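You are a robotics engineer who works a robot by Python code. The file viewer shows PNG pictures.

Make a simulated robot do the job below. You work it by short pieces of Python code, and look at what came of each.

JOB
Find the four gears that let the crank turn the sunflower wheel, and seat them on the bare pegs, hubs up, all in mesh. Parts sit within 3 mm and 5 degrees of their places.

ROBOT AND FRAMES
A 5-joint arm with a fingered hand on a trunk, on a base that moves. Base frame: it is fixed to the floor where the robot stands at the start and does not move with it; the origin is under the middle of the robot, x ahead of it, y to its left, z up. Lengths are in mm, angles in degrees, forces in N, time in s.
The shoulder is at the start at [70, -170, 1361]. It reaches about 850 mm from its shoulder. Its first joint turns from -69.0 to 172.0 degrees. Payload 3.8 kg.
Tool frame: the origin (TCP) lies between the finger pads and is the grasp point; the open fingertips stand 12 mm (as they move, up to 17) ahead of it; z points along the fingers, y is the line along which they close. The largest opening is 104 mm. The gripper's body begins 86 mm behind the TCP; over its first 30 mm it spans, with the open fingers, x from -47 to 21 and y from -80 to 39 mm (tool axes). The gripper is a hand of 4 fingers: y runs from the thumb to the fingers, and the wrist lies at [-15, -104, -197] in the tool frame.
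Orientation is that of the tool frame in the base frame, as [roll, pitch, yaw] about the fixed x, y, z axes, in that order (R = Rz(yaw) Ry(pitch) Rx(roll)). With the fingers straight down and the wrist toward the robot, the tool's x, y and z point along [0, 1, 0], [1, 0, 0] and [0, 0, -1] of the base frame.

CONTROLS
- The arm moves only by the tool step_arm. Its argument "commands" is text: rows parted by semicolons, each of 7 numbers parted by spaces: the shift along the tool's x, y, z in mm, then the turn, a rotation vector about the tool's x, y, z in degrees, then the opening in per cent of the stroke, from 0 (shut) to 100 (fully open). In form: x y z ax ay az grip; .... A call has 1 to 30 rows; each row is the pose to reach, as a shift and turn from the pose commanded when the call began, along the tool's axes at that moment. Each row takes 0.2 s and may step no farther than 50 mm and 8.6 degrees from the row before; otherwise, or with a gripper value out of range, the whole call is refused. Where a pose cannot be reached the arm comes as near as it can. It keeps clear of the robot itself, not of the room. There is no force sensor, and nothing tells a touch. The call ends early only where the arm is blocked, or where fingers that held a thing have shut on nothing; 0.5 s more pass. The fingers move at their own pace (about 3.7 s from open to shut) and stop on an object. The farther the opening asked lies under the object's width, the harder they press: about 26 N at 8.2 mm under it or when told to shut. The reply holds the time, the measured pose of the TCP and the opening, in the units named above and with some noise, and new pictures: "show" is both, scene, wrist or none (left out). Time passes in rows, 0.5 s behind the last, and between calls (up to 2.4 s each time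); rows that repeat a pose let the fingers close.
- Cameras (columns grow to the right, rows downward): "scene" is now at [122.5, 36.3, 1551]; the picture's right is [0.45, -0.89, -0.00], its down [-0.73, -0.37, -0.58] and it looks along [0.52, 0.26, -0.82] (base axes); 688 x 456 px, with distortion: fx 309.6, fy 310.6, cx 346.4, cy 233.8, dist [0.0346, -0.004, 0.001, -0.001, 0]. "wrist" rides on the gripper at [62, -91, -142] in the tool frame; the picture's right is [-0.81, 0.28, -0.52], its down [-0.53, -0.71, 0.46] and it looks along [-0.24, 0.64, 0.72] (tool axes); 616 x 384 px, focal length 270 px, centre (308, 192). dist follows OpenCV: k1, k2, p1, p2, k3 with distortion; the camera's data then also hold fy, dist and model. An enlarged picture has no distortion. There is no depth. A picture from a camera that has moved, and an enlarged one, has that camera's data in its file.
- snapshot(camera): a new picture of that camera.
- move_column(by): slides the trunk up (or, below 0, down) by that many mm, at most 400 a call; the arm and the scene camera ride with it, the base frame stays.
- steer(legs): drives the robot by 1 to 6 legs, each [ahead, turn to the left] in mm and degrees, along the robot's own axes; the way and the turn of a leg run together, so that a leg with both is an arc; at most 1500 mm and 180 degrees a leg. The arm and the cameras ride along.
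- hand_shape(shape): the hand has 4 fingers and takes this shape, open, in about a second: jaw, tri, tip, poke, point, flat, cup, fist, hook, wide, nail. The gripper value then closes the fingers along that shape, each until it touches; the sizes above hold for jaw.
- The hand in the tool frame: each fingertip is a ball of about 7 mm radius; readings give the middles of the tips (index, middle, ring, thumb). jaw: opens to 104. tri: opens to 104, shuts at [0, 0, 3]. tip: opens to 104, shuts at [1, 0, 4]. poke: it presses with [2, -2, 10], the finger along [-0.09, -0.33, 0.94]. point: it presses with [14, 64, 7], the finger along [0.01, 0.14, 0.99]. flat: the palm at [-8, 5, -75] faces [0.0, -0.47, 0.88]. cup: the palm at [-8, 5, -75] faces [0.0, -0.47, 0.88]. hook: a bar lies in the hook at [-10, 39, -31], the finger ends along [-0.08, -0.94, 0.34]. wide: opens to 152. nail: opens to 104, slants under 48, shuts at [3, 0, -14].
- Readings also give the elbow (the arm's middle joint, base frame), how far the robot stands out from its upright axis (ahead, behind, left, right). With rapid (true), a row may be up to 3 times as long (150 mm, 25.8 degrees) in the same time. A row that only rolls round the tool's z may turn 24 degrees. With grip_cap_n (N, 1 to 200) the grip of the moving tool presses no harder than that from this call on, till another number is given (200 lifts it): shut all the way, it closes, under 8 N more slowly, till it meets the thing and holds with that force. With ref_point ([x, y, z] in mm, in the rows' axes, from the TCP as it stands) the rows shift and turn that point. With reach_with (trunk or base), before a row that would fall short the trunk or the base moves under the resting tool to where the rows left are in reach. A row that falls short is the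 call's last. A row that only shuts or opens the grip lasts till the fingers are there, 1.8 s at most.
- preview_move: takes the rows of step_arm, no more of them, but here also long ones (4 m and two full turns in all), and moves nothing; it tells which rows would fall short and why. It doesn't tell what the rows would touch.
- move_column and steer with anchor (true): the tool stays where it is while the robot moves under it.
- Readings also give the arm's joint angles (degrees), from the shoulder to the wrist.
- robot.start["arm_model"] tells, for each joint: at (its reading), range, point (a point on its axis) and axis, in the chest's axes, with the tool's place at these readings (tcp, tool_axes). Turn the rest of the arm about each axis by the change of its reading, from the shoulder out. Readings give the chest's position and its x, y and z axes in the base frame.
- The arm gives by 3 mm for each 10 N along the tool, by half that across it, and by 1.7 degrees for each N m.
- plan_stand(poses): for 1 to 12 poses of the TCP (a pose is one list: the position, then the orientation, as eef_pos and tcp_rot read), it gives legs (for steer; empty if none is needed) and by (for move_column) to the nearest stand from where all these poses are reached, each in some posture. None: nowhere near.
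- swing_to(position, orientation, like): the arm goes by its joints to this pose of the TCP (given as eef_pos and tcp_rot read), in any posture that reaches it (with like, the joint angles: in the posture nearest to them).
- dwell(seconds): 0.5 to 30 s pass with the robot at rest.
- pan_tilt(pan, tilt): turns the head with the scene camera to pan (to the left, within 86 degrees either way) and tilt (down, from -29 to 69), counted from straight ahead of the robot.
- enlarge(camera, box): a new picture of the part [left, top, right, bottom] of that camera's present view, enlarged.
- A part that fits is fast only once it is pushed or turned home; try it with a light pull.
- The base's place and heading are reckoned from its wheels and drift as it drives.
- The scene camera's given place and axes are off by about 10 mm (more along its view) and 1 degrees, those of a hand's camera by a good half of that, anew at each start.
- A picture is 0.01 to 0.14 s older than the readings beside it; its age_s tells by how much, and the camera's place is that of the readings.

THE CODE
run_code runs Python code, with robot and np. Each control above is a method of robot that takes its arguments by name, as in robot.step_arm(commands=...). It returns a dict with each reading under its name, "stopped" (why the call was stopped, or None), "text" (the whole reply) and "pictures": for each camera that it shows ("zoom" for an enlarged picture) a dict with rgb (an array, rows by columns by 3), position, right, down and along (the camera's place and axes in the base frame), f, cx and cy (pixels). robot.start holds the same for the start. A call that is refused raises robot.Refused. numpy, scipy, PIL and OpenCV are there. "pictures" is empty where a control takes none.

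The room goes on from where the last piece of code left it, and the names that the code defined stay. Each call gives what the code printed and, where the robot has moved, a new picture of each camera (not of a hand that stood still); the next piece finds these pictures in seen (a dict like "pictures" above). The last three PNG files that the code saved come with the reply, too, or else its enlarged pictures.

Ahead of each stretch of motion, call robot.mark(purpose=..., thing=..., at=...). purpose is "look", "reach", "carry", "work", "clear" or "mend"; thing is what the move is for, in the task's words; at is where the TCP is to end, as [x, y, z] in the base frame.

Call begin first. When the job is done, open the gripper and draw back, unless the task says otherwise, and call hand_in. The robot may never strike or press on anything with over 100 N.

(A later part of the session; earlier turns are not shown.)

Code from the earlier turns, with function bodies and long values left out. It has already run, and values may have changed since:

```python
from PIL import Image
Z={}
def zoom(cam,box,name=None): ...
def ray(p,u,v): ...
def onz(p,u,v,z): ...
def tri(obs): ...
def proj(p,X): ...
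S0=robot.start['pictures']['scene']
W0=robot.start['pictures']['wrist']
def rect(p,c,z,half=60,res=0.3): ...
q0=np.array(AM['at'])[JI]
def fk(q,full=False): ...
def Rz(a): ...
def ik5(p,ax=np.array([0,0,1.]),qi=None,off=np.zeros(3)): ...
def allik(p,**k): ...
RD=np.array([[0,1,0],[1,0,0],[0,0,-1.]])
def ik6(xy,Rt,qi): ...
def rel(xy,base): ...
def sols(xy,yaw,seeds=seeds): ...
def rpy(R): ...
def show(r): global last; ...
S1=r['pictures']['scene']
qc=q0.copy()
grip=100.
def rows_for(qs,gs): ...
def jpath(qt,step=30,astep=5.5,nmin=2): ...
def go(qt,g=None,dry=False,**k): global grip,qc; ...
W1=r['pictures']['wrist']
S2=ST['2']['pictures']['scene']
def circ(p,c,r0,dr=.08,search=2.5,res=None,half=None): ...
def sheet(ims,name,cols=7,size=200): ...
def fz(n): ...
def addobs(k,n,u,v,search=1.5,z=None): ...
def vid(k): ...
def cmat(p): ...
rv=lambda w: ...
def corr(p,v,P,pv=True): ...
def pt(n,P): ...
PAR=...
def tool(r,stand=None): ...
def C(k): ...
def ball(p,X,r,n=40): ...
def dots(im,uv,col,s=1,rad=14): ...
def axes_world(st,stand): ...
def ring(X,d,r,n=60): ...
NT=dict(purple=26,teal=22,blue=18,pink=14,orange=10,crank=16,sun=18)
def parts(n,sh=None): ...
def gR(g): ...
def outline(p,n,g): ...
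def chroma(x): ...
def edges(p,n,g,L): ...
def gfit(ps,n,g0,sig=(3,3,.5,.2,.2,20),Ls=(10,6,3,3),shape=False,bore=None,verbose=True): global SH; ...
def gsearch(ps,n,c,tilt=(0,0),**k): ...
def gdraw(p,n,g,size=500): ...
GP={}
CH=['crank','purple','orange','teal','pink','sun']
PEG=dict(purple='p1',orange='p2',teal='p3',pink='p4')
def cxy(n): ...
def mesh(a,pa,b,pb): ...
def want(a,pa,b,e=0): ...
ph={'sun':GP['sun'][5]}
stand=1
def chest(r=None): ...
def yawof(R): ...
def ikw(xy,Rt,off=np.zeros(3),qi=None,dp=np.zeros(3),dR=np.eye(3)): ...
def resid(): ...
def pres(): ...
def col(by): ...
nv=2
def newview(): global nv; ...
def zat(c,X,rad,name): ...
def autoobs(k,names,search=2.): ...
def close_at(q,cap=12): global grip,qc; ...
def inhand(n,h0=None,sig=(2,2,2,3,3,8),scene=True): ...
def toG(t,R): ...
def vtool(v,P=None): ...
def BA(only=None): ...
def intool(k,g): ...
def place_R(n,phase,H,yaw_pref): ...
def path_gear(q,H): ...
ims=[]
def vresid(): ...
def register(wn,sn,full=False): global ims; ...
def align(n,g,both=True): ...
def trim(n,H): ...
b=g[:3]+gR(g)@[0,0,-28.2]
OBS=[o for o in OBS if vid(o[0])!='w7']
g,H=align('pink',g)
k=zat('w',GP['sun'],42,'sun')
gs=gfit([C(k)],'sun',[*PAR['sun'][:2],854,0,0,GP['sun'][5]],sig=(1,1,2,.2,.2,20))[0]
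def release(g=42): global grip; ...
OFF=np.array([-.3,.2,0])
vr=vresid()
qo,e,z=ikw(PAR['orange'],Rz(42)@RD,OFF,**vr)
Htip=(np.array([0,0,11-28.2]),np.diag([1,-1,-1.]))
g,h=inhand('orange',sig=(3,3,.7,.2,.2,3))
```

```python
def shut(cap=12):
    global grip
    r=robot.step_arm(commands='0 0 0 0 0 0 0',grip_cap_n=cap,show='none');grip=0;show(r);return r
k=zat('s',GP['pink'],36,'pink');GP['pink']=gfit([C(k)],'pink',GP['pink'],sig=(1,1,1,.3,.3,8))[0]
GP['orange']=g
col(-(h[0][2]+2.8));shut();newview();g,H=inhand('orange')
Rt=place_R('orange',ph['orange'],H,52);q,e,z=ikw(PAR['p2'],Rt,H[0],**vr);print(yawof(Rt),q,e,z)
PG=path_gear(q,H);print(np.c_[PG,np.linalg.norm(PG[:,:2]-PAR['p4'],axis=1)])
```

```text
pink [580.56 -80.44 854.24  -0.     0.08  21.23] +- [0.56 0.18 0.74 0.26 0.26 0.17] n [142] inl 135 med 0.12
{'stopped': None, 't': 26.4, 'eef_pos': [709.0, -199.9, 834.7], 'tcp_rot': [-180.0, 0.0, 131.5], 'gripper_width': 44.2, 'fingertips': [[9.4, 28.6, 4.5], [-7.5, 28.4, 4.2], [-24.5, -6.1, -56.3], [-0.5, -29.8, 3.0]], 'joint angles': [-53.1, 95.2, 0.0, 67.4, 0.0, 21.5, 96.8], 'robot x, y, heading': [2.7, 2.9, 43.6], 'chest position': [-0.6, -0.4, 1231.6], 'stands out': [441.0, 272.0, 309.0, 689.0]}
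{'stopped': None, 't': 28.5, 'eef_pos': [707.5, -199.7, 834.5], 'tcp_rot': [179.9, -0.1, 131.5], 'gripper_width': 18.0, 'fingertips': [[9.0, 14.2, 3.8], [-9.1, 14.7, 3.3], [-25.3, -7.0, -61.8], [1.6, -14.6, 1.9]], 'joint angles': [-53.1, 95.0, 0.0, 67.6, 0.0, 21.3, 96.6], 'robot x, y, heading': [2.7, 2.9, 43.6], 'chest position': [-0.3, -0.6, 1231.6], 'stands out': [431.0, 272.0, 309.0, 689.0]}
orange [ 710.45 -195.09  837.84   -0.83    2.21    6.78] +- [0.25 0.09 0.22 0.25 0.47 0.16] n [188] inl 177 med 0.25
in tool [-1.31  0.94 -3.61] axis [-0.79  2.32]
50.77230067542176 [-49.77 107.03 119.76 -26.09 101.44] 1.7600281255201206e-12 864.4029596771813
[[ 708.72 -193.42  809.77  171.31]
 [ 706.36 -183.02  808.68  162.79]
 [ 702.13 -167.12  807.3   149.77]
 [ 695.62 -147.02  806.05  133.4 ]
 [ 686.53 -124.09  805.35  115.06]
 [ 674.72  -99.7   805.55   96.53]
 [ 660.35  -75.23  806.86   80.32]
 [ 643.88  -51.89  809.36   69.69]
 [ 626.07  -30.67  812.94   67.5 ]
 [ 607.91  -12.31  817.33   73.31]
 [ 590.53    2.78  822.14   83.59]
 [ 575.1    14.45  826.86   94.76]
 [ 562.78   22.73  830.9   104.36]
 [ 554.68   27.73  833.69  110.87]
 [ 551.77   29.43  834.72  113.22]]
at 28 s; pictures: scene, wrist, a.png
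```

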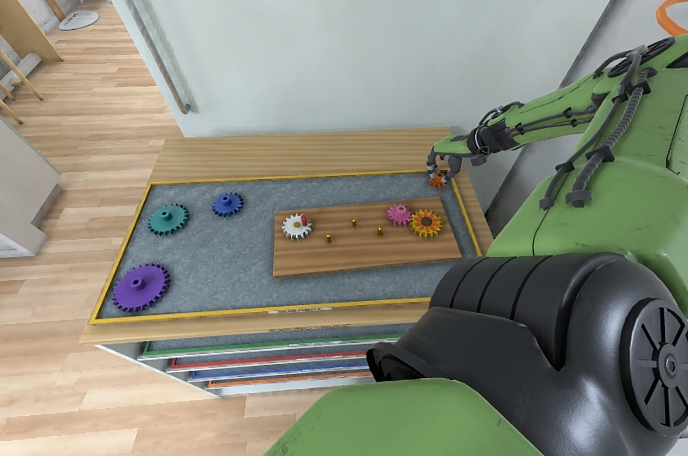

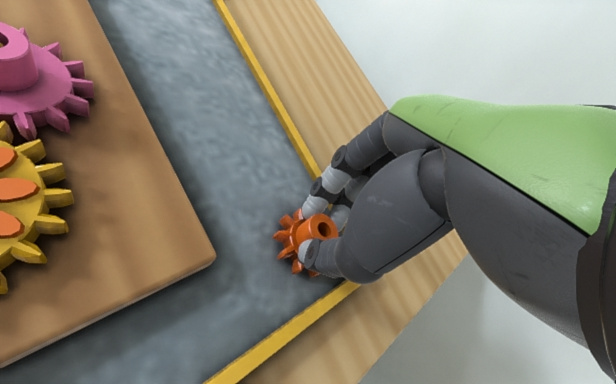

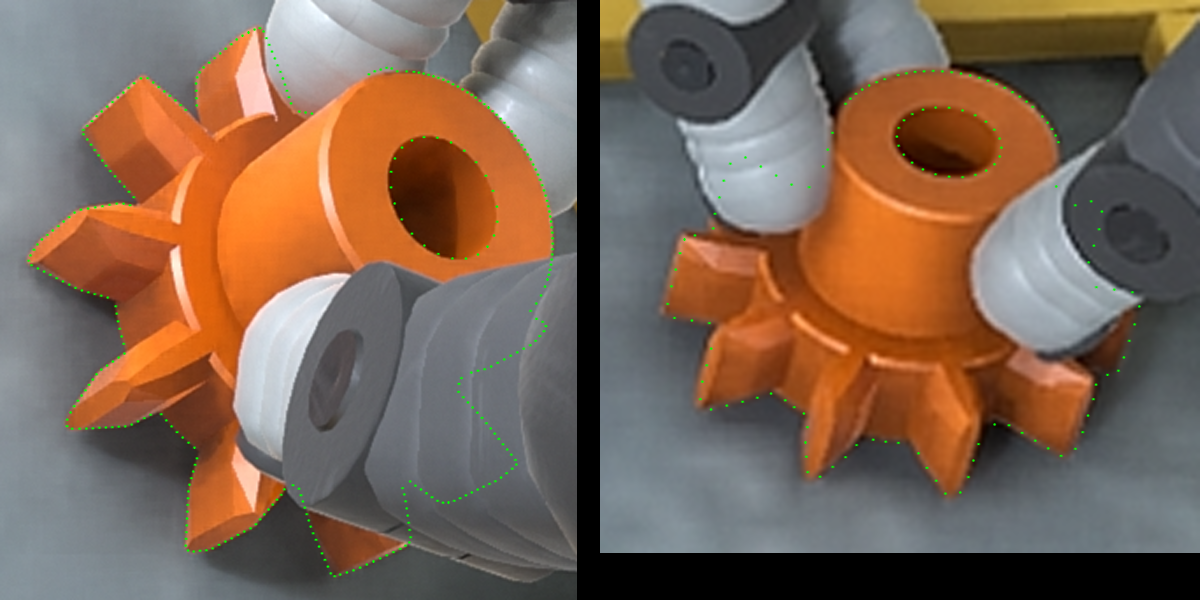

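```python
robot.mark(purpose='carry',thing='orange gear',at=[*PAR['p2'].round(0).tolist(),851])
col(38);newview();g,H=inhand('orange',H)
Rt=place_R('orange',ph['orange'],H,52);q,e,z=ikw(PAR['p2'],Rt,H[0],**vr);print(yawof(Rt),q,e,z)
PG=path_gear(q,H);assert e<.1 and PG[:,2].min()>838 and PG[-5:,2].min()>856,PG
go(q);newview()
register(['p1','p3'],['p1','p3','sun','crank'])
g,H=inhand('orange',H);g,H=align('orange',g)
```

```text
{'stopped': None, 't': 29.6, 'eef_pos': [706.9, -201.0, 871.5], 'tcp_rot': [180.0, -0.1, 131.4], 'gripper_width': 17.1, 'fingertips': [[8.3, 12.9, 4.7], [-9.1, 14.7, 3.3], [-24.7, -4.5, -65.0], [0.1, -15.5, 2.4]], 'joint angles': [-53.1, 95.0, 0.0, 67.5, 0.0, 21.4, 96.6], 'robot x, y, heading': [2.7, 2.9, 43.6], 'chest position': [-0.1, -0.7, 1269.6], 'stands out': [431.0, 272.0, 309.0, 689.0]}
orange [ 710.95 -196.33  875.31   -0.79    1.19    8.33] +- [0.23 0.08 0.2  0.24 0.38 0.14] n [228] inl 209 med 0.29
in tool [-1.89  0.42 -3.2 ] axis [-0.23  1.46]
49.295037589539454 [-50.65 108.93 119.7  -26.58 104.75] 2.3140169032809324e-12 901.0891145188087
rows 16 min dz -400.6 every row is in reach
{'stopped': None, 't': 33.1, 'eef_pos': [549.1, 27.9, 896.7], 'tcp_rot': [178.8, 0.4, 138.5], 'gripper_width': 17.1, 'fingertips': [[8.3, 12.9, 4.7], [-9.1, 14.7, 3.3], [-24.7, -4.5, -65.0], [0.1, -15.5, 2.4]], 'joint angles': [-50.9, 109.5, 0.0, 119.6, 0.0, -26.6, 105.2], 'robot x, y, heading': [2.7, 2.9, 43.6], 'chest position': [-0.3, -0.7, 1269.6], 'stands out': [474.0, 272.0, 309.0, 566.0]}
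q cmd [-50.65 108.93 119.7  -26.58 104.75]
rms 0.43 []
w13 [ 0.44  0.92  0.56  0.05 -0.06 -0.01] +- [0.32 0.36 0.23 0.09 0.09 0.06]
s13 [-0.06  0.04  0.11  0.   -0.    0.  ] +- [0.56 0.55 0.57 0.05 0.04 0.05]
orange [552.51  29.66 899.99  -0.4    0.01  15.49] +- [0.25 0.1  0.21 0.25 0.39 0.15] n [215] inl 190 med 0.3
in tool [-1.88  0.41 -3.28] axis [-0.19  1.57]
orange [552.49  29.65 899.99  -0.38  -0.03  15.5 ] +- [0.23 0.09 0.19 0.23 0.37 0.15] n [215, 84] inl 264 med 0.26
bottom - peg [ 1.26 -1.57] top - peg [ 1.24 -1.39] height over seat 46.04 phase err -0.17
at 33 s; pictures: scene, wrist, b.png, a.png
```

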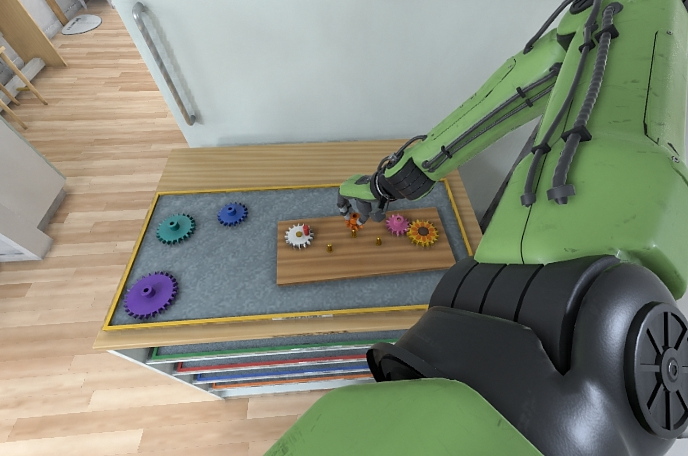

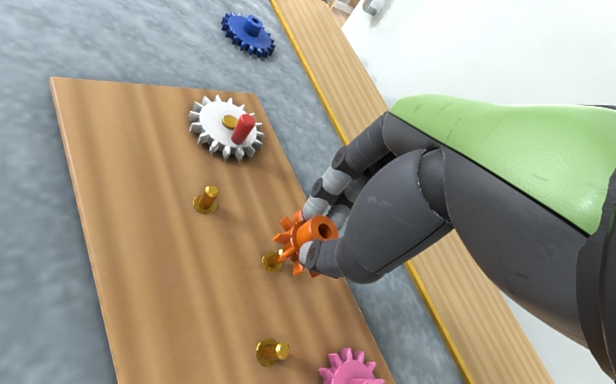

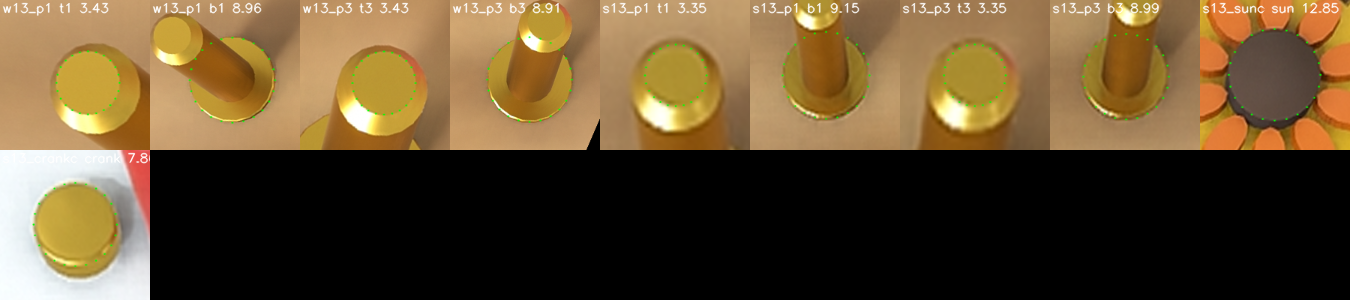

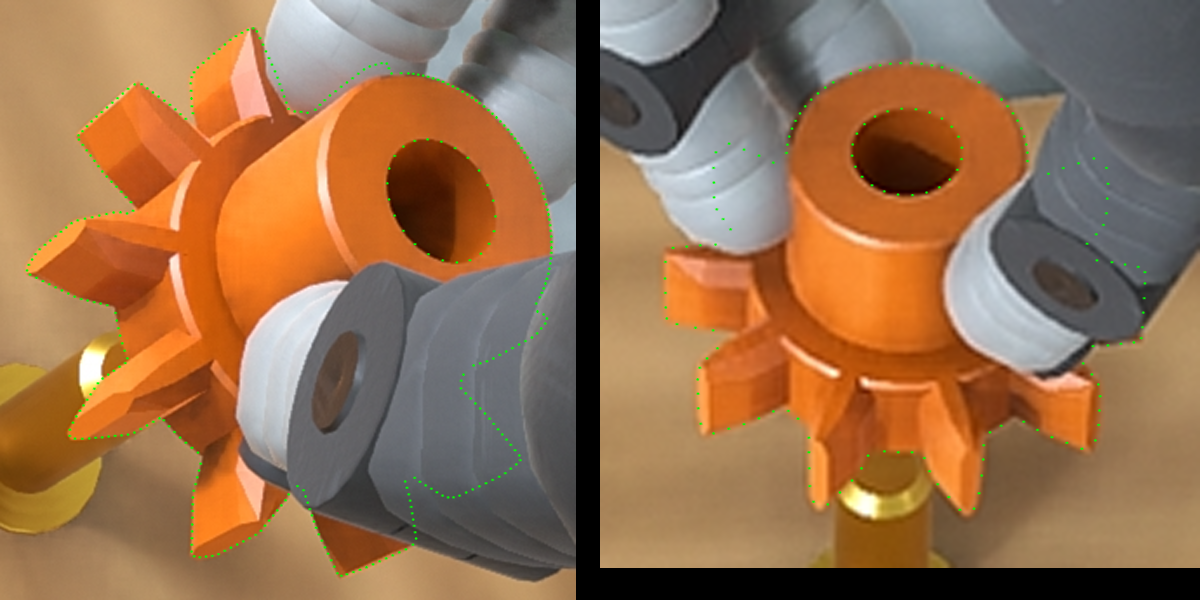

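```python
def check(n,wn,sn):
    global g,H
    newview();register(wn,sn);g,H=inhand(n,H);g,H=align(n,g);b=g[:3]+gR(g)@[0,0,-28.2]
    return np.linalg.norm(b[:2]-PAR[PEG[n]]),b[2]-PAR['z'][0]
go(trim('orange',H))
d,hh=check('orange',['p1','p3'],['p1','p3','sun','crank'])
if d<1.1:
    col(-(hh-18));d,hh=check('orange',['p1','p3'],['p1','p3','sun','crank'])
```

```text
vresid [0.82 0.27 0.09] [-0.22  0.01 -0.12]
49.05728422705785 [ 0.33 -0.39  0.24  0.1  -0.33] 3.4466816133644055e-13 bottom over peg top 22.916857615463982
rows 2 min dz -372.4 every row is in reach
{'stopped': None, 't': 34.4, 'eef_pos': [548.9, 28.7, 898.1], 'tcp_rot': [178.5, -0.1, 139.0], 'gripper_width': 17.0, 'fingertips': [[9.5, 13.6, 3.6], [-9.6, 14.6, 2.8], [-24.9, -4.1, -65.1], [-0.4, -16.7, 3.1]], 'joint angles': [-50.4, 108.8, 0.0, 119.9, 0.0, -26.2, 104.6], 'robot x, y, heading': [2.7, 2.9, 43.6], 'chest position': [-0.2, -0.7, 1269.3], 'stands out': [474.0, 272.0, 309.0, 567.0]}
q cmd [-50.32 108.55 119.94 -26.47 104.42]
rms 0.52 []
w14 [ 1.81  0.77 -0.19  0.04 -0.05 -0.04] +- [0.34 0.36 0.23 0.09 0.1  0.06]
s14 [-0.09  0.04  0.09  0.01  0.   -0.  ] +- [0.56 0.55 0.57 0.05 0.04 0.05]
orange [549.84  31.54 901.1   -0.13  -1.06  16.44] +- [0.25 0.1  0.21 0.25 0.39 0.14] n [213] inl 193 med 0.3
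in tool [-1.67  0.01 -3.27] axis [0.91 0.98]
orange [549.82  31.53 901.12  -0.13  -1.08  16.41] +- [0.23 0.09 0.19 0.23 0.36 0.14] n [214, 90] inl 272 med 0.27
bottom - peg [-0.89  0.42] top - peg [-1.43  0.49] height over seat 47.17 phase err 0.74
{'stopped': None, 't': 35.4, 'eef_pos': [548.9, 29.8, 869.0], 'tcp_rot': [178.5, -0.1, 139.0], 'gripper_width': 17.0, 'fingertips': [[9.5, 13.6, 3.6], [-9.6, 14.6, 2.8], [-24.9, -4.1, -65.1], [-0.4, -16.7, 3.1]], 'joint angles': [-50.4, 108.9, 0.0, 119.9, 0.0, -26.2, 104.6], 'robot x, y, heading': [2.7, 2.9, 43.6], 'chest position': [0.1, 0.7, 1240.3], 'stands out': [474.0, 272.0, 309.0, 567.0]}
rms 0.38 []
w15 [ 0.5  -0.95  0.33 -0.07 -0.05  0.01] +- [0.28 0.33 0.2  0.09 0.09 0.06]
s15 [-0.06 -0.01  0.    0.01  0.01 -0.01] +- [0.55 0.55 0.55 0.05 0.04 0.05]
orange [550.25  31.81 872.17  -0.75  -1.76  16.56] +- [0.25 0.1  0.22 0.26 0.39 0.15] n [206] inl 179 med 0.31
in tool [-1.66  0.01 -3.27] axis [1.83 1.14]
orange [550.18  31.82 872.23  -0.92  -1.83  16.41] +- [0.23 0.09 0.19 0.23 0.37 0.14] n [209, 81] inl 250 med 0.31
bottom - peg [-0.17  0.33] top - peg [-1.07  0.78] height over seat 18.29 phase err 0.74
at 35 s; pictures: scene, wrist, b.png, a.png
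```

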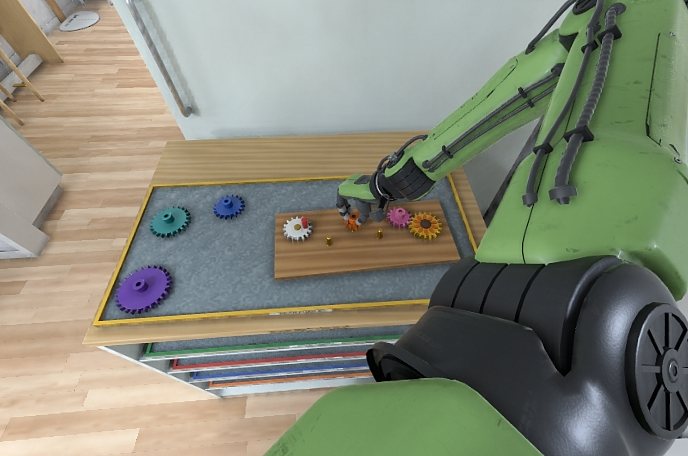

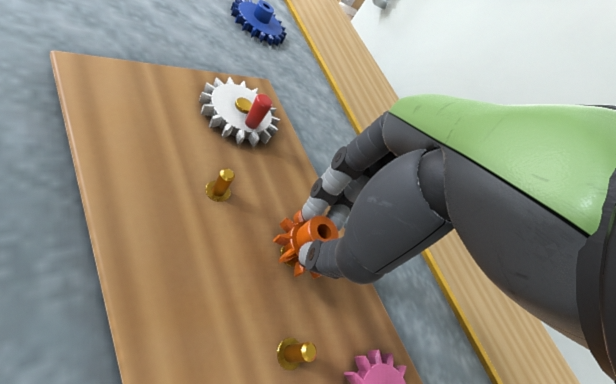

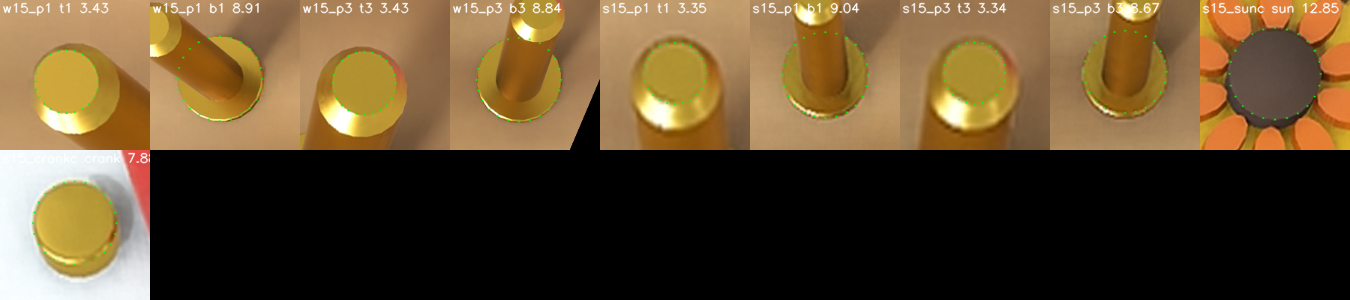

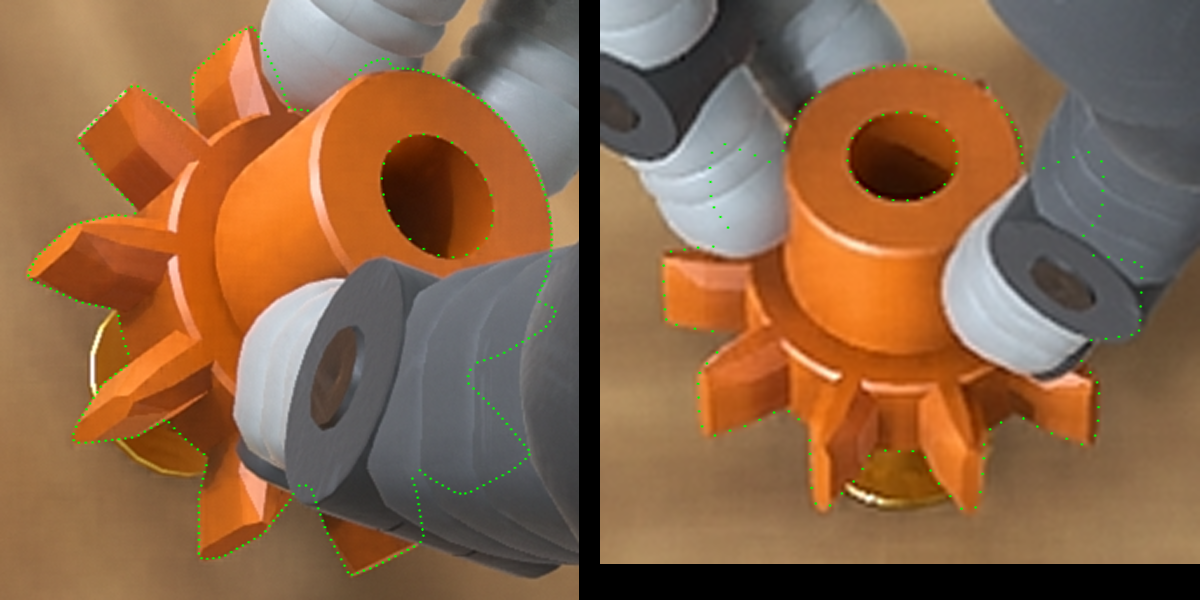

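```python
col(-19.0);d,hh=check('orange',['p1','p3'],['p1','p3','sun','crank'])
tc,Rc=chest();h0=np.degrees(np.arctan2(Rc[1,0],Rc[0,0]));print(tc,h0)
def arc(b,s,a):
    h=np.radians(b[2]);w=np.radians(a)
    if abs(w)<1e-6:return np.array([b[0]+s*np.cos(h),b[1]+s*np.sin(h),b[2]])
    return np.array([b[0]+s/w*(np.sin(h+w)-np.sin(h)),b[1]-s/w*(np.cos(h+w)-np.cos(h)),b[2]+a])
Z['s0F']=S0;Z['s2F']=S2;Z['w1F']=W1;Z['w0F']=W0;Z['s1F']=S1
cA=onz(C('s0F'),194,281,807);cB=onz(C('w1F'),134,279,807);print(cA,onz(C('s2F'),121,358,807),cB,onz(C('s0F'),555,423,807),'feet',onz(C('s0F'),265,356,0),onz(C('w1F'),124,334,0))
u=(cA-cB)[:2];u/=np.linalg.norm(u);nn=np.array([u[1],-u[0]]);print('dir',np.degrees(np.arctan2(u[1],u[0])),'dist',nn@cB[:2])
for b in([0,0,88],[0,0,96],[-5,100,90],[-15,200,90],[-15,200,75],[-25,300,80]):
    b=np.array(b,float);print(b,'gap',(nn@(cB[:2]-b[:2])).round())
    for n in('teal','p3','purple','p1'):
        L=[]
        for yaw in range(-45,61,15):
            q,e,dz=ik6(rel(PAR[n],b),Rz(yaw)@RD,np.array([-52,95,95,-10,95.]))
            if e<.5:L.append(f"{yaw}:{dz:.0f}({q[0]:.0f},{q[1]:.0f},{q[2]:.0f})")
        print('   ',n,rel(PAR[n],b).round(),' '.join(L))
```

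```text
{'stopped': None, 't': 36.3, 'eef_pos': [549.7, 30.5, 850.8], 'tcp_rot': [178.4, -0.1, 138.9], 'gripper_width': 17.0, 'fingertips': [[7.8, 11.9, 3.6], [-9.6, 14.6, 2.8], [-24.9, -4.1, -65.1], [-0.6, -15.4, 3.5]], 'joint angles': [-50.4, 109.1, 0.0, 119.8, 0.0, -26.2, 104.8], 'robot x, y, heading': [2.7, 2.9, 43.6], 'chest position': [-0.0, -0.3, 1221.6], 'stands out': [475.0, 272.0, 309.0, 566.0]}
rms 0.45 []
w16 [ 1.09  0.93  0.65  0.06 -0.03 -0.05] +- [0.25 0.3  0.18 0.09 0.09 0.06]
s16 [-0.04 -0.08 -0.07  0.    0.02 -0.02] +- [0.54 0.54 0.55 0.05 0.04 0.05]
orange [550.79  31.45 854.23   0.15  -0.64  16.79] +- [0.25 0.11 0.22 0.25 0.4  0.15] n [188] inl 169 med 0.28
in tool [-2.23 -0.52 -3.88] axis [0.41 1.1 ]
orange [550.9   31.51 854.12   0.08  -0.57  16.77] +- [0.23 0.09 0.19 0.23 0.37 0.14] n [188, 83] inl 244 med 0.29
bottom - peg [-0.07  0.51] top - peg [-0.35  0.47] height over seat 0.17 phase err 1.1
[   0.52   -0.77 1221.6 ] 43.85442331200042
[275.65 564.44 807.  ] [282.17 554.62 807.  ] [ 348.56 -325.52  807.  ] [ 349.62 -316.26  807.  ] feet [289.83 559.32   0.  ] [ 357.17 -318.62    0.  ]
dir 94.68312560555293 dist 320.8153914989961
[ 0.  0. 88.] gap 321.0
    teal [ 505. -556.] -15:-349(-59,119,78) 0:-316(-53,116,74) 15:-278(-50,116,68) 30:-219(-47,118,58)
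    p3 [ -11. -529.] -30:-704(-25,31,11) -15:-665(-42,36,36) 0:-616(-53,43,49) 15:-575(-62,50,56)
    purple [ 493. -376.] -15:-382(-63,136,108) 0:-343(-53,127,109) 15:-323(-48,123,105) 30:-304(-46,122,100) 45:-277(-44,123,94) 60:-238(-42,127,88)
    p1 [ 106. -504.] -30:-733(-23,30,32) -15:-658(-43,40,62) 0:-608(-53,49,71) 15:-572(-60,57,74) 30:-544(-65,65,75)
[ 0.  0. 96.] gap 321.0
    teal [ 423. -621.] -30:-402(-63,108,77) -15:-382(-56,103,73) 0:-359(-53,102,67) 15:-326(-52,104,60) 30:-277(-51,107,51) 45:-189(-50,113,37)
    p3 [ -84. -523.] -15:-651(-40,34,19) 0:-610(-53,39,36) 15:-566(-63,45,46)
    purple [ 436. -441.] -15:-398(-58,114,107) 0:-391(-53,108,104) 15:-385(-51,106,99) 30:-373(-51,108,93) 45:-354(-51,111,87) 60:-332(-52,116,82)
    p1 [  35. -514.] -30:-726(-23,30,17) -15:-674(-42,36,46) 0:-622(-53,44,58) 15:-581(-61,52,64)
[ -5. 100.  90.] gap 318.0
    teal [ 386. -578.] -30:-433(-60,101,88) -15:-426(-55,96,84) 0:-415(-53,95,78) 15:-396(-53,97,72) 30:-369(-54,100,66) 45:-336(-55,104,59) 60:-299(-57,109,52)
    p3 [-129. -534.] -15:-616(-41,34,8) 0:-583(-53,39,26) 15:-543(-63,44,37)
    purple [ 379. -398.] -15:-408(-56,104,120) 0:-417(-53,97,115) 15:-421(-53,97,110) 30:-417(-54,100,104) 45:-408(-55,104,99) 60:-396(-57,110,94)
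    p1 [ -11. -512.] -30:-713(-22,29,6) -15:-677(-41,34,36) 0:-626(-53,41,51) 15:-583(-62,49,59)
[-15. 200.  90.] gap 319.0
    teal [ 286. -588.] -45:-484(-59,85,92) -30:-498(-53,77,86) -15:-496(-52,76,80) 0:-484(-53,79,75) 15:-463(-55,83,70) 30:-439(-58,88,65) 45:-412(-61,93,61) 60:-388(-64,98,56)
    p3 [-229. -544.] 15:-445(-64,42,10)
    purple [ 279. -408.] -45:-478(-43,56,123) -15:-508(-49,61,113) 0:-502(-53,69,110) 15:-495(-56,76,106) 30:-486(-59,83,103) 45:-475(-62,90,99) 60:-465(-65,97,96)
    p1 [-111. -522.] -15:-637(-40,33,13) 0:-601(-53,38,31) 15:-558(-63,44,42)
[-15. 200.  75.] gap 319.0
    teal [ 428. -494.] -30:-425(-66,117,100) -15:-407(-57,107,99) 0:-400(-53,103,94) 15:-389(-52,103,89) 30:-371(-52,106,83) 45:-348(-53,109,77) 60:-320(-54,114,71)
    p3 [ -81. -584.] -30:-630(-32,37,4) -15:-600(-43,41,18) 0:-562(-53,45,28) 15:-522(-61,51,35)
    purple [ 375. -322.] -15:-372(-59,121,134) 0:-375(-53,108,131) 15:-387(-52,103,125) 30:-392(-52,104,120) 45:-390(-53,108,114) 60:-383(-54,113,110)
    p1 [  28. -533.] -30:-711(-26,32,21) -15:-661(-43,39,44) 0:-613(-53,46,55) 15:-573(-61,53,60)
[-25. 300.  80.] gap 321.0
    teal [ 287. -557.] -45:-484(-59,84,99) -30:-503(-52,75,92) -15:-505(-51,74,86) 0:-495(-53,77,81) 15:-478(-55,82,77) 30:-457(-58,87,72) 45:-434(-61,92,68) 60:-413(-65,98,64)
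    p3 [-228. -602.] 
    purple [ 249. -380.] -15:-565(-44,43,106) 0:-522(-53,59,111) 15:-508(-57,69,110) 30:-497(-61,77,107) 45:-487(-64,86,105)
    p1 [-116. -561.] -15:-602(-42,37,11) 0:-567(-53,42,25) 15:-527(-62,47,34)
at 36 s; pictures: scene, wrist, b.png, a.png
```

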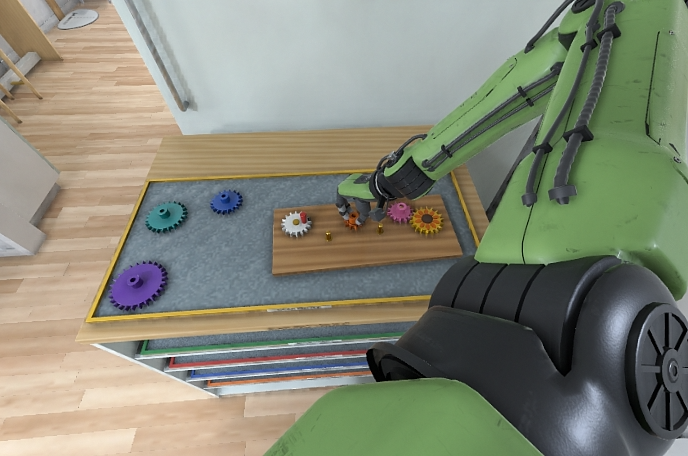

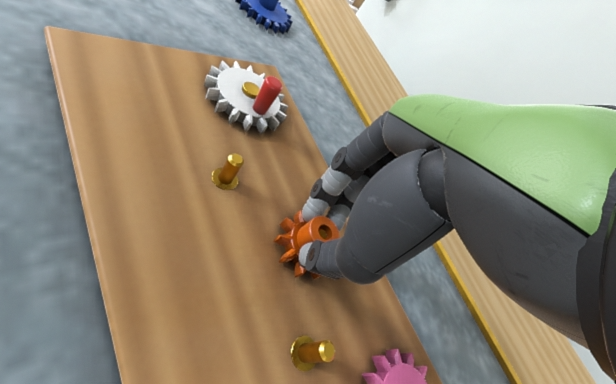

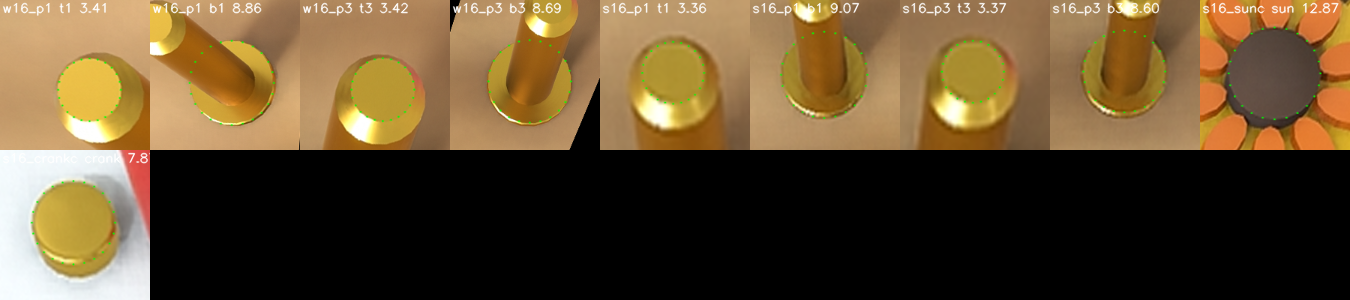

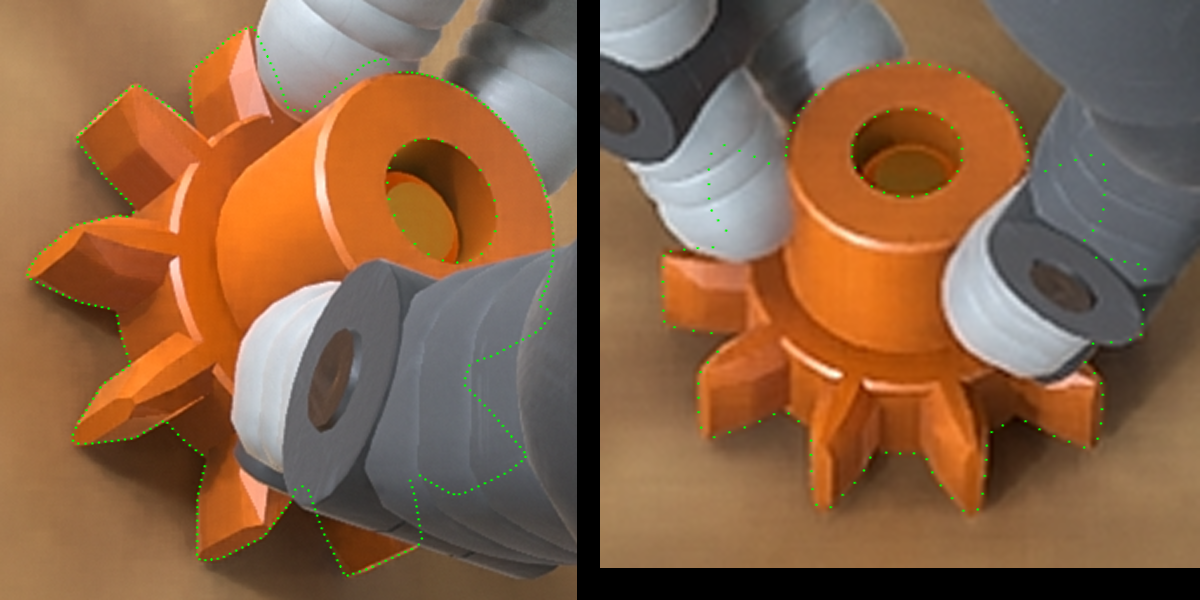

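```python
print('handle top',tri([(C('w16F'),273,83),(C('w13F'),246,121),(C('s0a'),186,113),(C('s2a'),197,144)]))
GP['orange']=g
robot.mark(purpose='clear',thing='orange gear',at=[551,31,896])
release();assert last['gripper_width']>30
col(45);newview()
register(['p1','p3'],['p1','p3','sun','crank'])
zs=PAR['z'][0]+28.3
for n,extra in(('orange',[]),('pink',['s10_pink','w9_pink']),('crank',['w2a','s0a','s1b']),('sun',['w9_sun','s0b','w0b'])):
    g0=np.r_[cxy(n),zs,0,0,GP[n][5]];ks=[zat(c,g0,2*NT[n]+8,n) for c in('s' if n in('sun','pink') else 'ws')]+extra
    GP[n]=gfit([C(k) for k in ks],n,g0,sig=(1,1,1,.3,.3,8),Ls=(14,10,6,3,3))[0];PAR['g_'+n]=GP[n][:3]+gR(GP[n])@[0,0,-20]
Image.fromarray(np.hstack([gdraw(C(f'w{nv}_{n}'),n,GP[n],500) for n in('orange','crank')])).save('a.png')
```

```text
handle top (array([544.74, 146.67, 864.97]), [np.float64(0.6093766356401492), np.float64(1.747627474014029), np.float64(1.267053591574943), np.float64(1.1368894014290074)])
{'stopped': None, 't': 37.7, 'eef_pos': [549.1, 30.2, 849.0], 'tcp_rot': [178.5, 0.0, 139.0], 'gripper_width': 44.1, 'fingertips': [[9.2, 28.5, 3.4], [-9.1, 28.6, 3.3], [-25.2, -6.8, -55.7], [0.0, -29.6, 3.6]], 'joint angles': [-50.4, 109.0, 0.0, 119.8, 0.0, -26.1, 104.7], 'robot x, y, heading': [2.7, 2.9, 43.6], 'chest position': [0.4, -0.1, 1221.8], 'stands out': [484.0, 272.0, 309.0, 567.0]}
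{'stopped': None, 't': 38.8, 'eef_pos': [548.0, 29.3, 894.1], 'tcp_rot': [178.6, -0.1, 138.9], 'gripper_width': 44.5, 'fingertips': [[9.2, 28.5, 3.4], [-9.1, 28.6, 3.3], [-25.1, -7.1, -54.6], [0.0, -29.6, 3.6]], 'joint angles': [-50.4, 108.9, 0.0, 119.9, 0.0, -26.2, 104.7], 'robot x, y, heading': [2.7, 2.9, 43.6], 'chest position': [-0.2, 0.0, 1266.9], 'stands out': [483.0, 272.0, 309.0, 567.0]}
rms 0.48 []
w17 [ 0.35 -0.43  0.76 -0.01 -0.01 -0.03] +- [0.31 0.34 0.23 0.08 0.09 0.06]
s17 [-0.07  0.04  0.2   0.   -0.01 -0.  ] +- [0.56 0.55 0.57 0.05 0.04 0.05]
orange [550.7   31.45 854.28  -0.22   0.    16.67] +- [0.16 0.07 0.21 0.17 0.21 0.11] n [226, 108] inl 305 med 0.26
pink [580.19 -80.26 854.72  -0.02   0.2   21.1 ] +- [0.11 0.07 0.11 0.16 0.19 0.09] n [142, 145, 160] inl 431 med 0.19
crank [542.46 165.36 854.04  -0.01   0.04   7.37] +- [0.05 0.06 0.07 0.1  0.1  0.04] n [333, 179, 222, 159, 208] inl 1035 med 0.25
sun [ 555.26 -139.62  854.41    0.02    0.05   13.64] +- [0.06 0.05 0.1  0.12 0.11 0.03] n [200, 347, 218, 154] inl 891 med 0.2
at 39 s; pictures: scene, wrist, b.png, a.png
```

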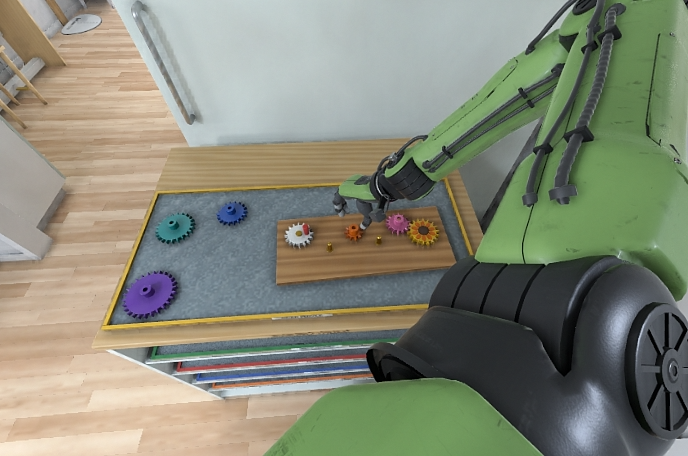

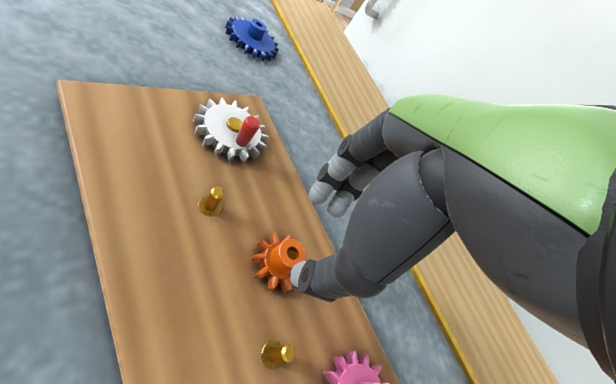

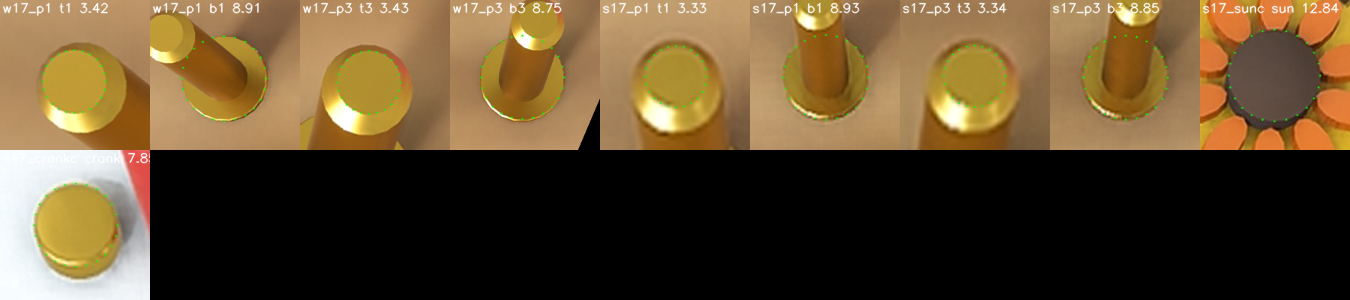

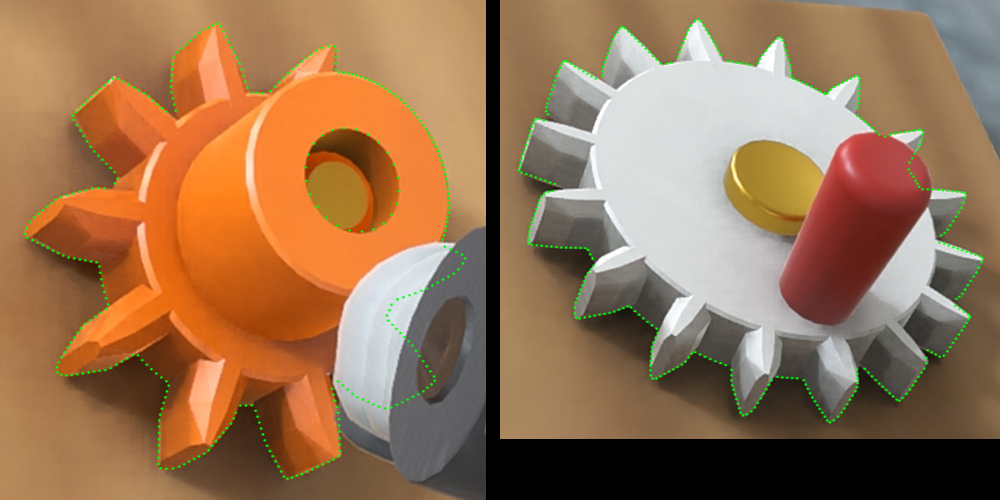

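```python
def between(n):
    i=CH.index(n);P=360/NT[n];a=want(CH[i-1],GP[CH[i-1]][5],n);b=want(CH[i+1],GP[CH[i+1]][5],n);d=(b-a+P/2)%P-P/2
    print(n,'phase from each side',round(a,2),round(a+d,2));return a+d/2
ph['teal']=between('teal');ph['purple']=between('purple')
for n in('teal','purple','blue'):
    g0=np.r_[pt(n,PAR),0,0,GP[n][5] if n in GP else 0];k=zat('s',g0,2*NT[n]+8,n)
    GP[n]=gsearch([C(k),C('s0_'+n)],n,g0[:3]);PAR['g_'+n]=GP[n][:3]+[0,0,-20]
def turn(a):
    global stand
    r=robot.steer(legs=[[0,float(round(a,1))]]);show(r);stand+=1;PAR['base%d'%stand]=PAR['base%d'%(stand-1)].copy();return r
def gobs(c,n,Ls=(18,12,8,5,3,3),rad=12):
    k=zat(c,GP[n],2*NT[n]+rad,n+'r');p=C(k);g,inl=gfit([p],n,GP[n],sig=(8,8,1,.2,.2,2),Ls=Ls)
    ims.append((k,gdraw(p,n,g,300)))
    if inl>45:OBS.append((k,'g_'+n,proj(p,g[:3]+gR(g)@[0,0,-20])[0],0,0))
robot.mark(purpose='reach',thing='teal gear',at=[573,485,834.5])
turn(48);newview()
```

```text
teal phase from each side 3.33 3.63
purple phase from each side 10.51 10.75
teal [573.36 485.71 836.92  -0.05   0.1   -6.49] +- [0.28 0.27 0.41 0.14 0.14 0.08] n [195, 206] inl 342 med 0.32
purple [393.44 479.9  836.27  -0.02   0.05  10.59] +- [0.14 0.21 0.34 0.1  0.1  0.05] n [312, 346] inl 601 med 0.32
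blue [622.39 352.99 837.03  -0.06   0.    19.56] +- [0.32 0.21 0.43 0.16 0.16 0.1 ] n [154, 187] inl 303 med 0.22
{'stopped': None, 't': 41.5, 'eef_pos': [350.7, 422.7, 894.2], 'tcp_rot': [178.4, -0.1, -173.7], 'gripper_width': 44.5, 'fingertips': [[9.2, 28.5, 3.4], [-9.1, 28.6, 3.3], [-25.1, -7.1, -54.6], [0.0, -29.6, 3.6]], 'joint angles': [-50.4, 108.9, 0.0, 119.8, 0.0, -26.1, 104.7], 'robot x, y, heading': [-3.0, 2.9, 90.6], 'chest position': [0.0, -0.1, 1266.8], 'stands out': [484.0, 272.0, 309.0, 567.0]}
at 42 s; pictures: scene, wrist, 247_zoom.png, 248_zoom.png, 249_zoom.png
```

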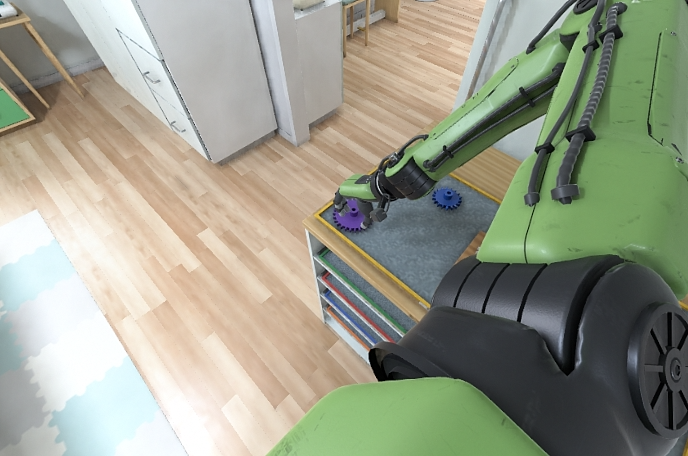

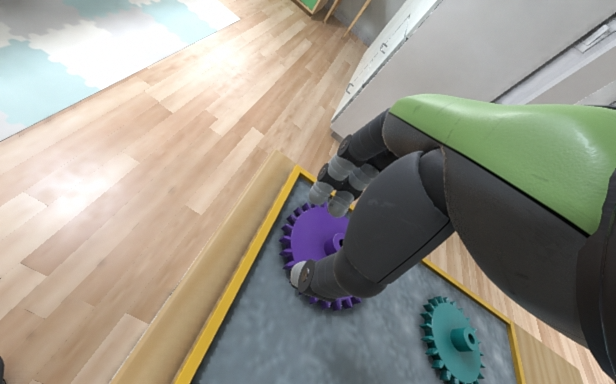

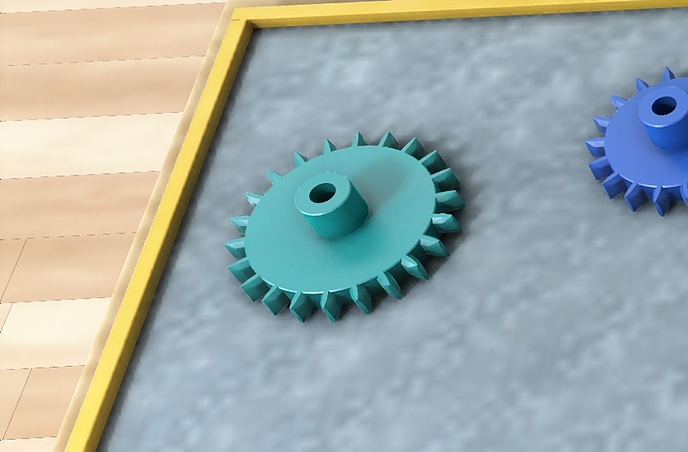

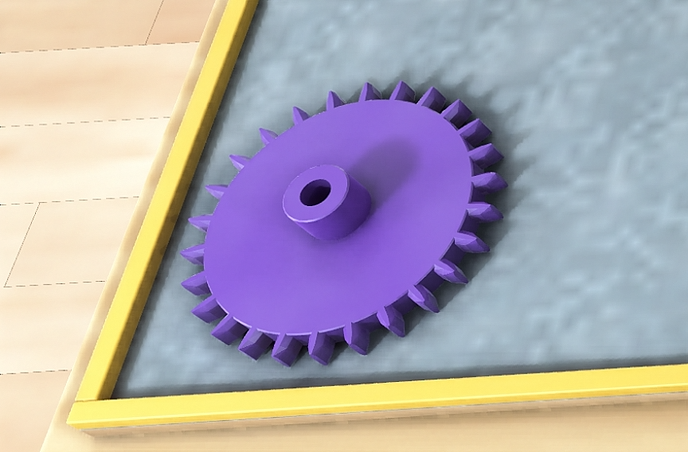

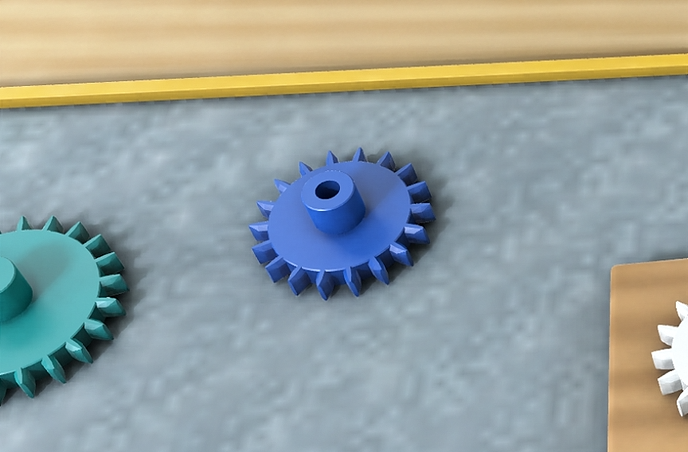

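```python
def rebase(pairs):
    global ims
    ims=[]
    for c,n in pairs:
        k=zat(c,pt(n,PAR),25,n+'b');autoobs(k,[n],search=9)
    sheet(ims,'c.png',6,170);BA(only=['w%d'%nv,'s%d'%nv,'base%d'%stand])
rebase([('w','teal'),('s','blue'),('s','purple')])
vr=vresid()
for y in(70,75,80,85,90):
    q,e,z=ikw(GP['teal'],Rz(y)@RD,OFF,**vr);print(y,q,round(e,2),round(z),path_gear(q,Htip)[:,2].min().round())
for n,ths in(('p3',(32,35,38,41)),('p1',(42,45,48,51))):
  for th in ths:
    L=[]
    for yaw in(-15,-8,0,8,16,24):
        q,e,dz=ik6(rel(PAR[n],np.array([0,0,th])),Rz(yaw)@RD,q0)
        if e<.5:L.append(f"{yaw}:{dz+1267:.0f}({q[0]:.0f},{q[1]:.0f},{q[2]:.0f})")
    print(n,th,' '.join(L))
```

```text
rms 0.14 []
base2 [ 0.39 -0.8   0.81] +- [1.29 1.43 0.12]
w18 [ 0.55 -0.28  0.57  0.01 -0.06 -0.04] +- [0.87 0.8  0.76 0.1  0.09 0.1 ]
s18 [-0.33  0.16 -0.01  0.01  0.02  0.04] +- [0.69 0.66 0.6  0.06 0.05 0.06]
vresid [-0.72 -0.73  0.02] [-0.17 -0.03  0.25]
70 [-60.7  113.82  77.65  -1.8  132.24] 0.0 893 866.0
75 [-58.18 112.13  76.71   2.46 126.09] 0.0 902 870.0
80 [-56.16 110.87  75.41   7.02 120.56] 0.0 911 874.0
85 [-54.55 110.03  73.81  11.83 115.57] 0.0 919 876.0
90 [-53.26 109.55  71.97  16.87 111.03] 0.0 929 878.0
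p3 32 -15:882(-66,142,125) -8:909(-58,134,128) 0:923(-53,128,127) 8:928(-50,123,126) 16:929(-48,121,124) 24:930(-47,119,121)
p3 35 -15:888(-62,131,127) -8:901(-57,124,127) 0:906(-53,119,126) 8:906(-51,115,124) 16:904(-50,113,121) 24:904(-50,112,118)
p3 38 -15:884(-59,120,127) -8:888(-55,114,126) 0:886(-53,109,124) 8:883(-52,107,121) 16:880(-51,106,118) 24:879(-51,106,115)
p3 41 -15:873(-57,109,126) -8:870(-54,104,124) 0:864(-53,101,121) 8:860(-52,99,118) 16:857(-53,99,115) 24:856(-53,100,112)
p1 42 -8:913(-60,145,130) 0:938(-53,137,131) 8:948(-49,132,130) 16:953(-47,128,128) 24:955(-45,126,126)
p1 45 -15:884(-66,142,128) -8:912(-58,134,131) 0:924(-53,128,130) 8:927(-50,123,129) 16:927(-49,120,126) 24:927(-48,118,124)
p1 48 -15:891(-62,131,130) -8:904(-57,124,130) 0:907(-53,118,129) 8:905(-51,114,127) 16:902(-50,112,124) 24:901(-50,111,121)
p1 51 -15:887(-59,120,130) -8:890(-55,113,129) 0:887(-53,108,127) 8:882(-52,105,124) 16:878(-52,104,121) 24:876(-52,105,118)
at 42 s; pictures: c.png
```

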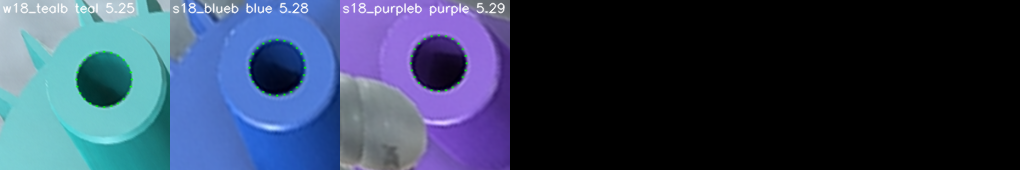

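```python
OFF=np.array([-.6,.3,0])
q,e,z=ikw(GP['teal'],Rz(80)@RD,OFF,**vr)
go(q);col(864-last['eef_pos'][2]);newview()
g,h=inhand('teal',sig=(3,3,1,.2,.2,3))
```

```text
rows 13 min dz -382.0 every row is in reach
{'stopped': None, 't': 44.5, 'eef_pos': [578.9, 479.5, 911.3], 'tcp_rot': [-179.8, 0.1, 169.2], 'gripper_width': 44.5, 'fingertips': [[9.2, 28.5, 3.4], [-9.1, 28.6, 3.3], [-25.1, -7.1, -54.6], [0.0, -29.6, 3.6]], 'joint angles': [-56.4, 111.3, 0.0, 75.7, 0.0, 6.8, 120.7], 'robot x, y, heading': [-3.0, 2.9, 90.5], 'chest position': [-0.4, 0.4, 1268.2], 'stands out': [535.0, 272.0, 309.0, 635.0]}
q cmd [-56.16 110.87  75.48   6.94 120.56]
{'stopped': None, 't': 45.6, 'eef_pos': [578.9, 479.2, 864.0], 'tcp_rot': [-179.9, 0.1, 169.2], 'gripper_width': 44.5, 'fingertips': [[9.2, 28.5, 3.4], [-9.1, 28.6, 3.3], [-25.1, -7.1, -54.6], [0.0, -29.6, 3.6]], 'joint angles': [-56.3, 111.3, 0.0, 75.6, 0.0, 6.9, 120.7], 'robot x, y, heading': [-3.0, 2.9, 90.5], 'chest position': [0.3, 0.3, 1219.0], 'stands out': [535.0, 272.0, 309.0, 635.0]}
teal [572.09 486.63 837.51   0.05   0.07  -6.52] +- [0.08 0.08 0.17 0.13 0.14 0.06] n [363] inl 328 med 0.25
in tool [-0.01 -0.56 25.85] axis [-0.32  0.03]
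at 46 s; pictures: scene, wrist, a.png
```

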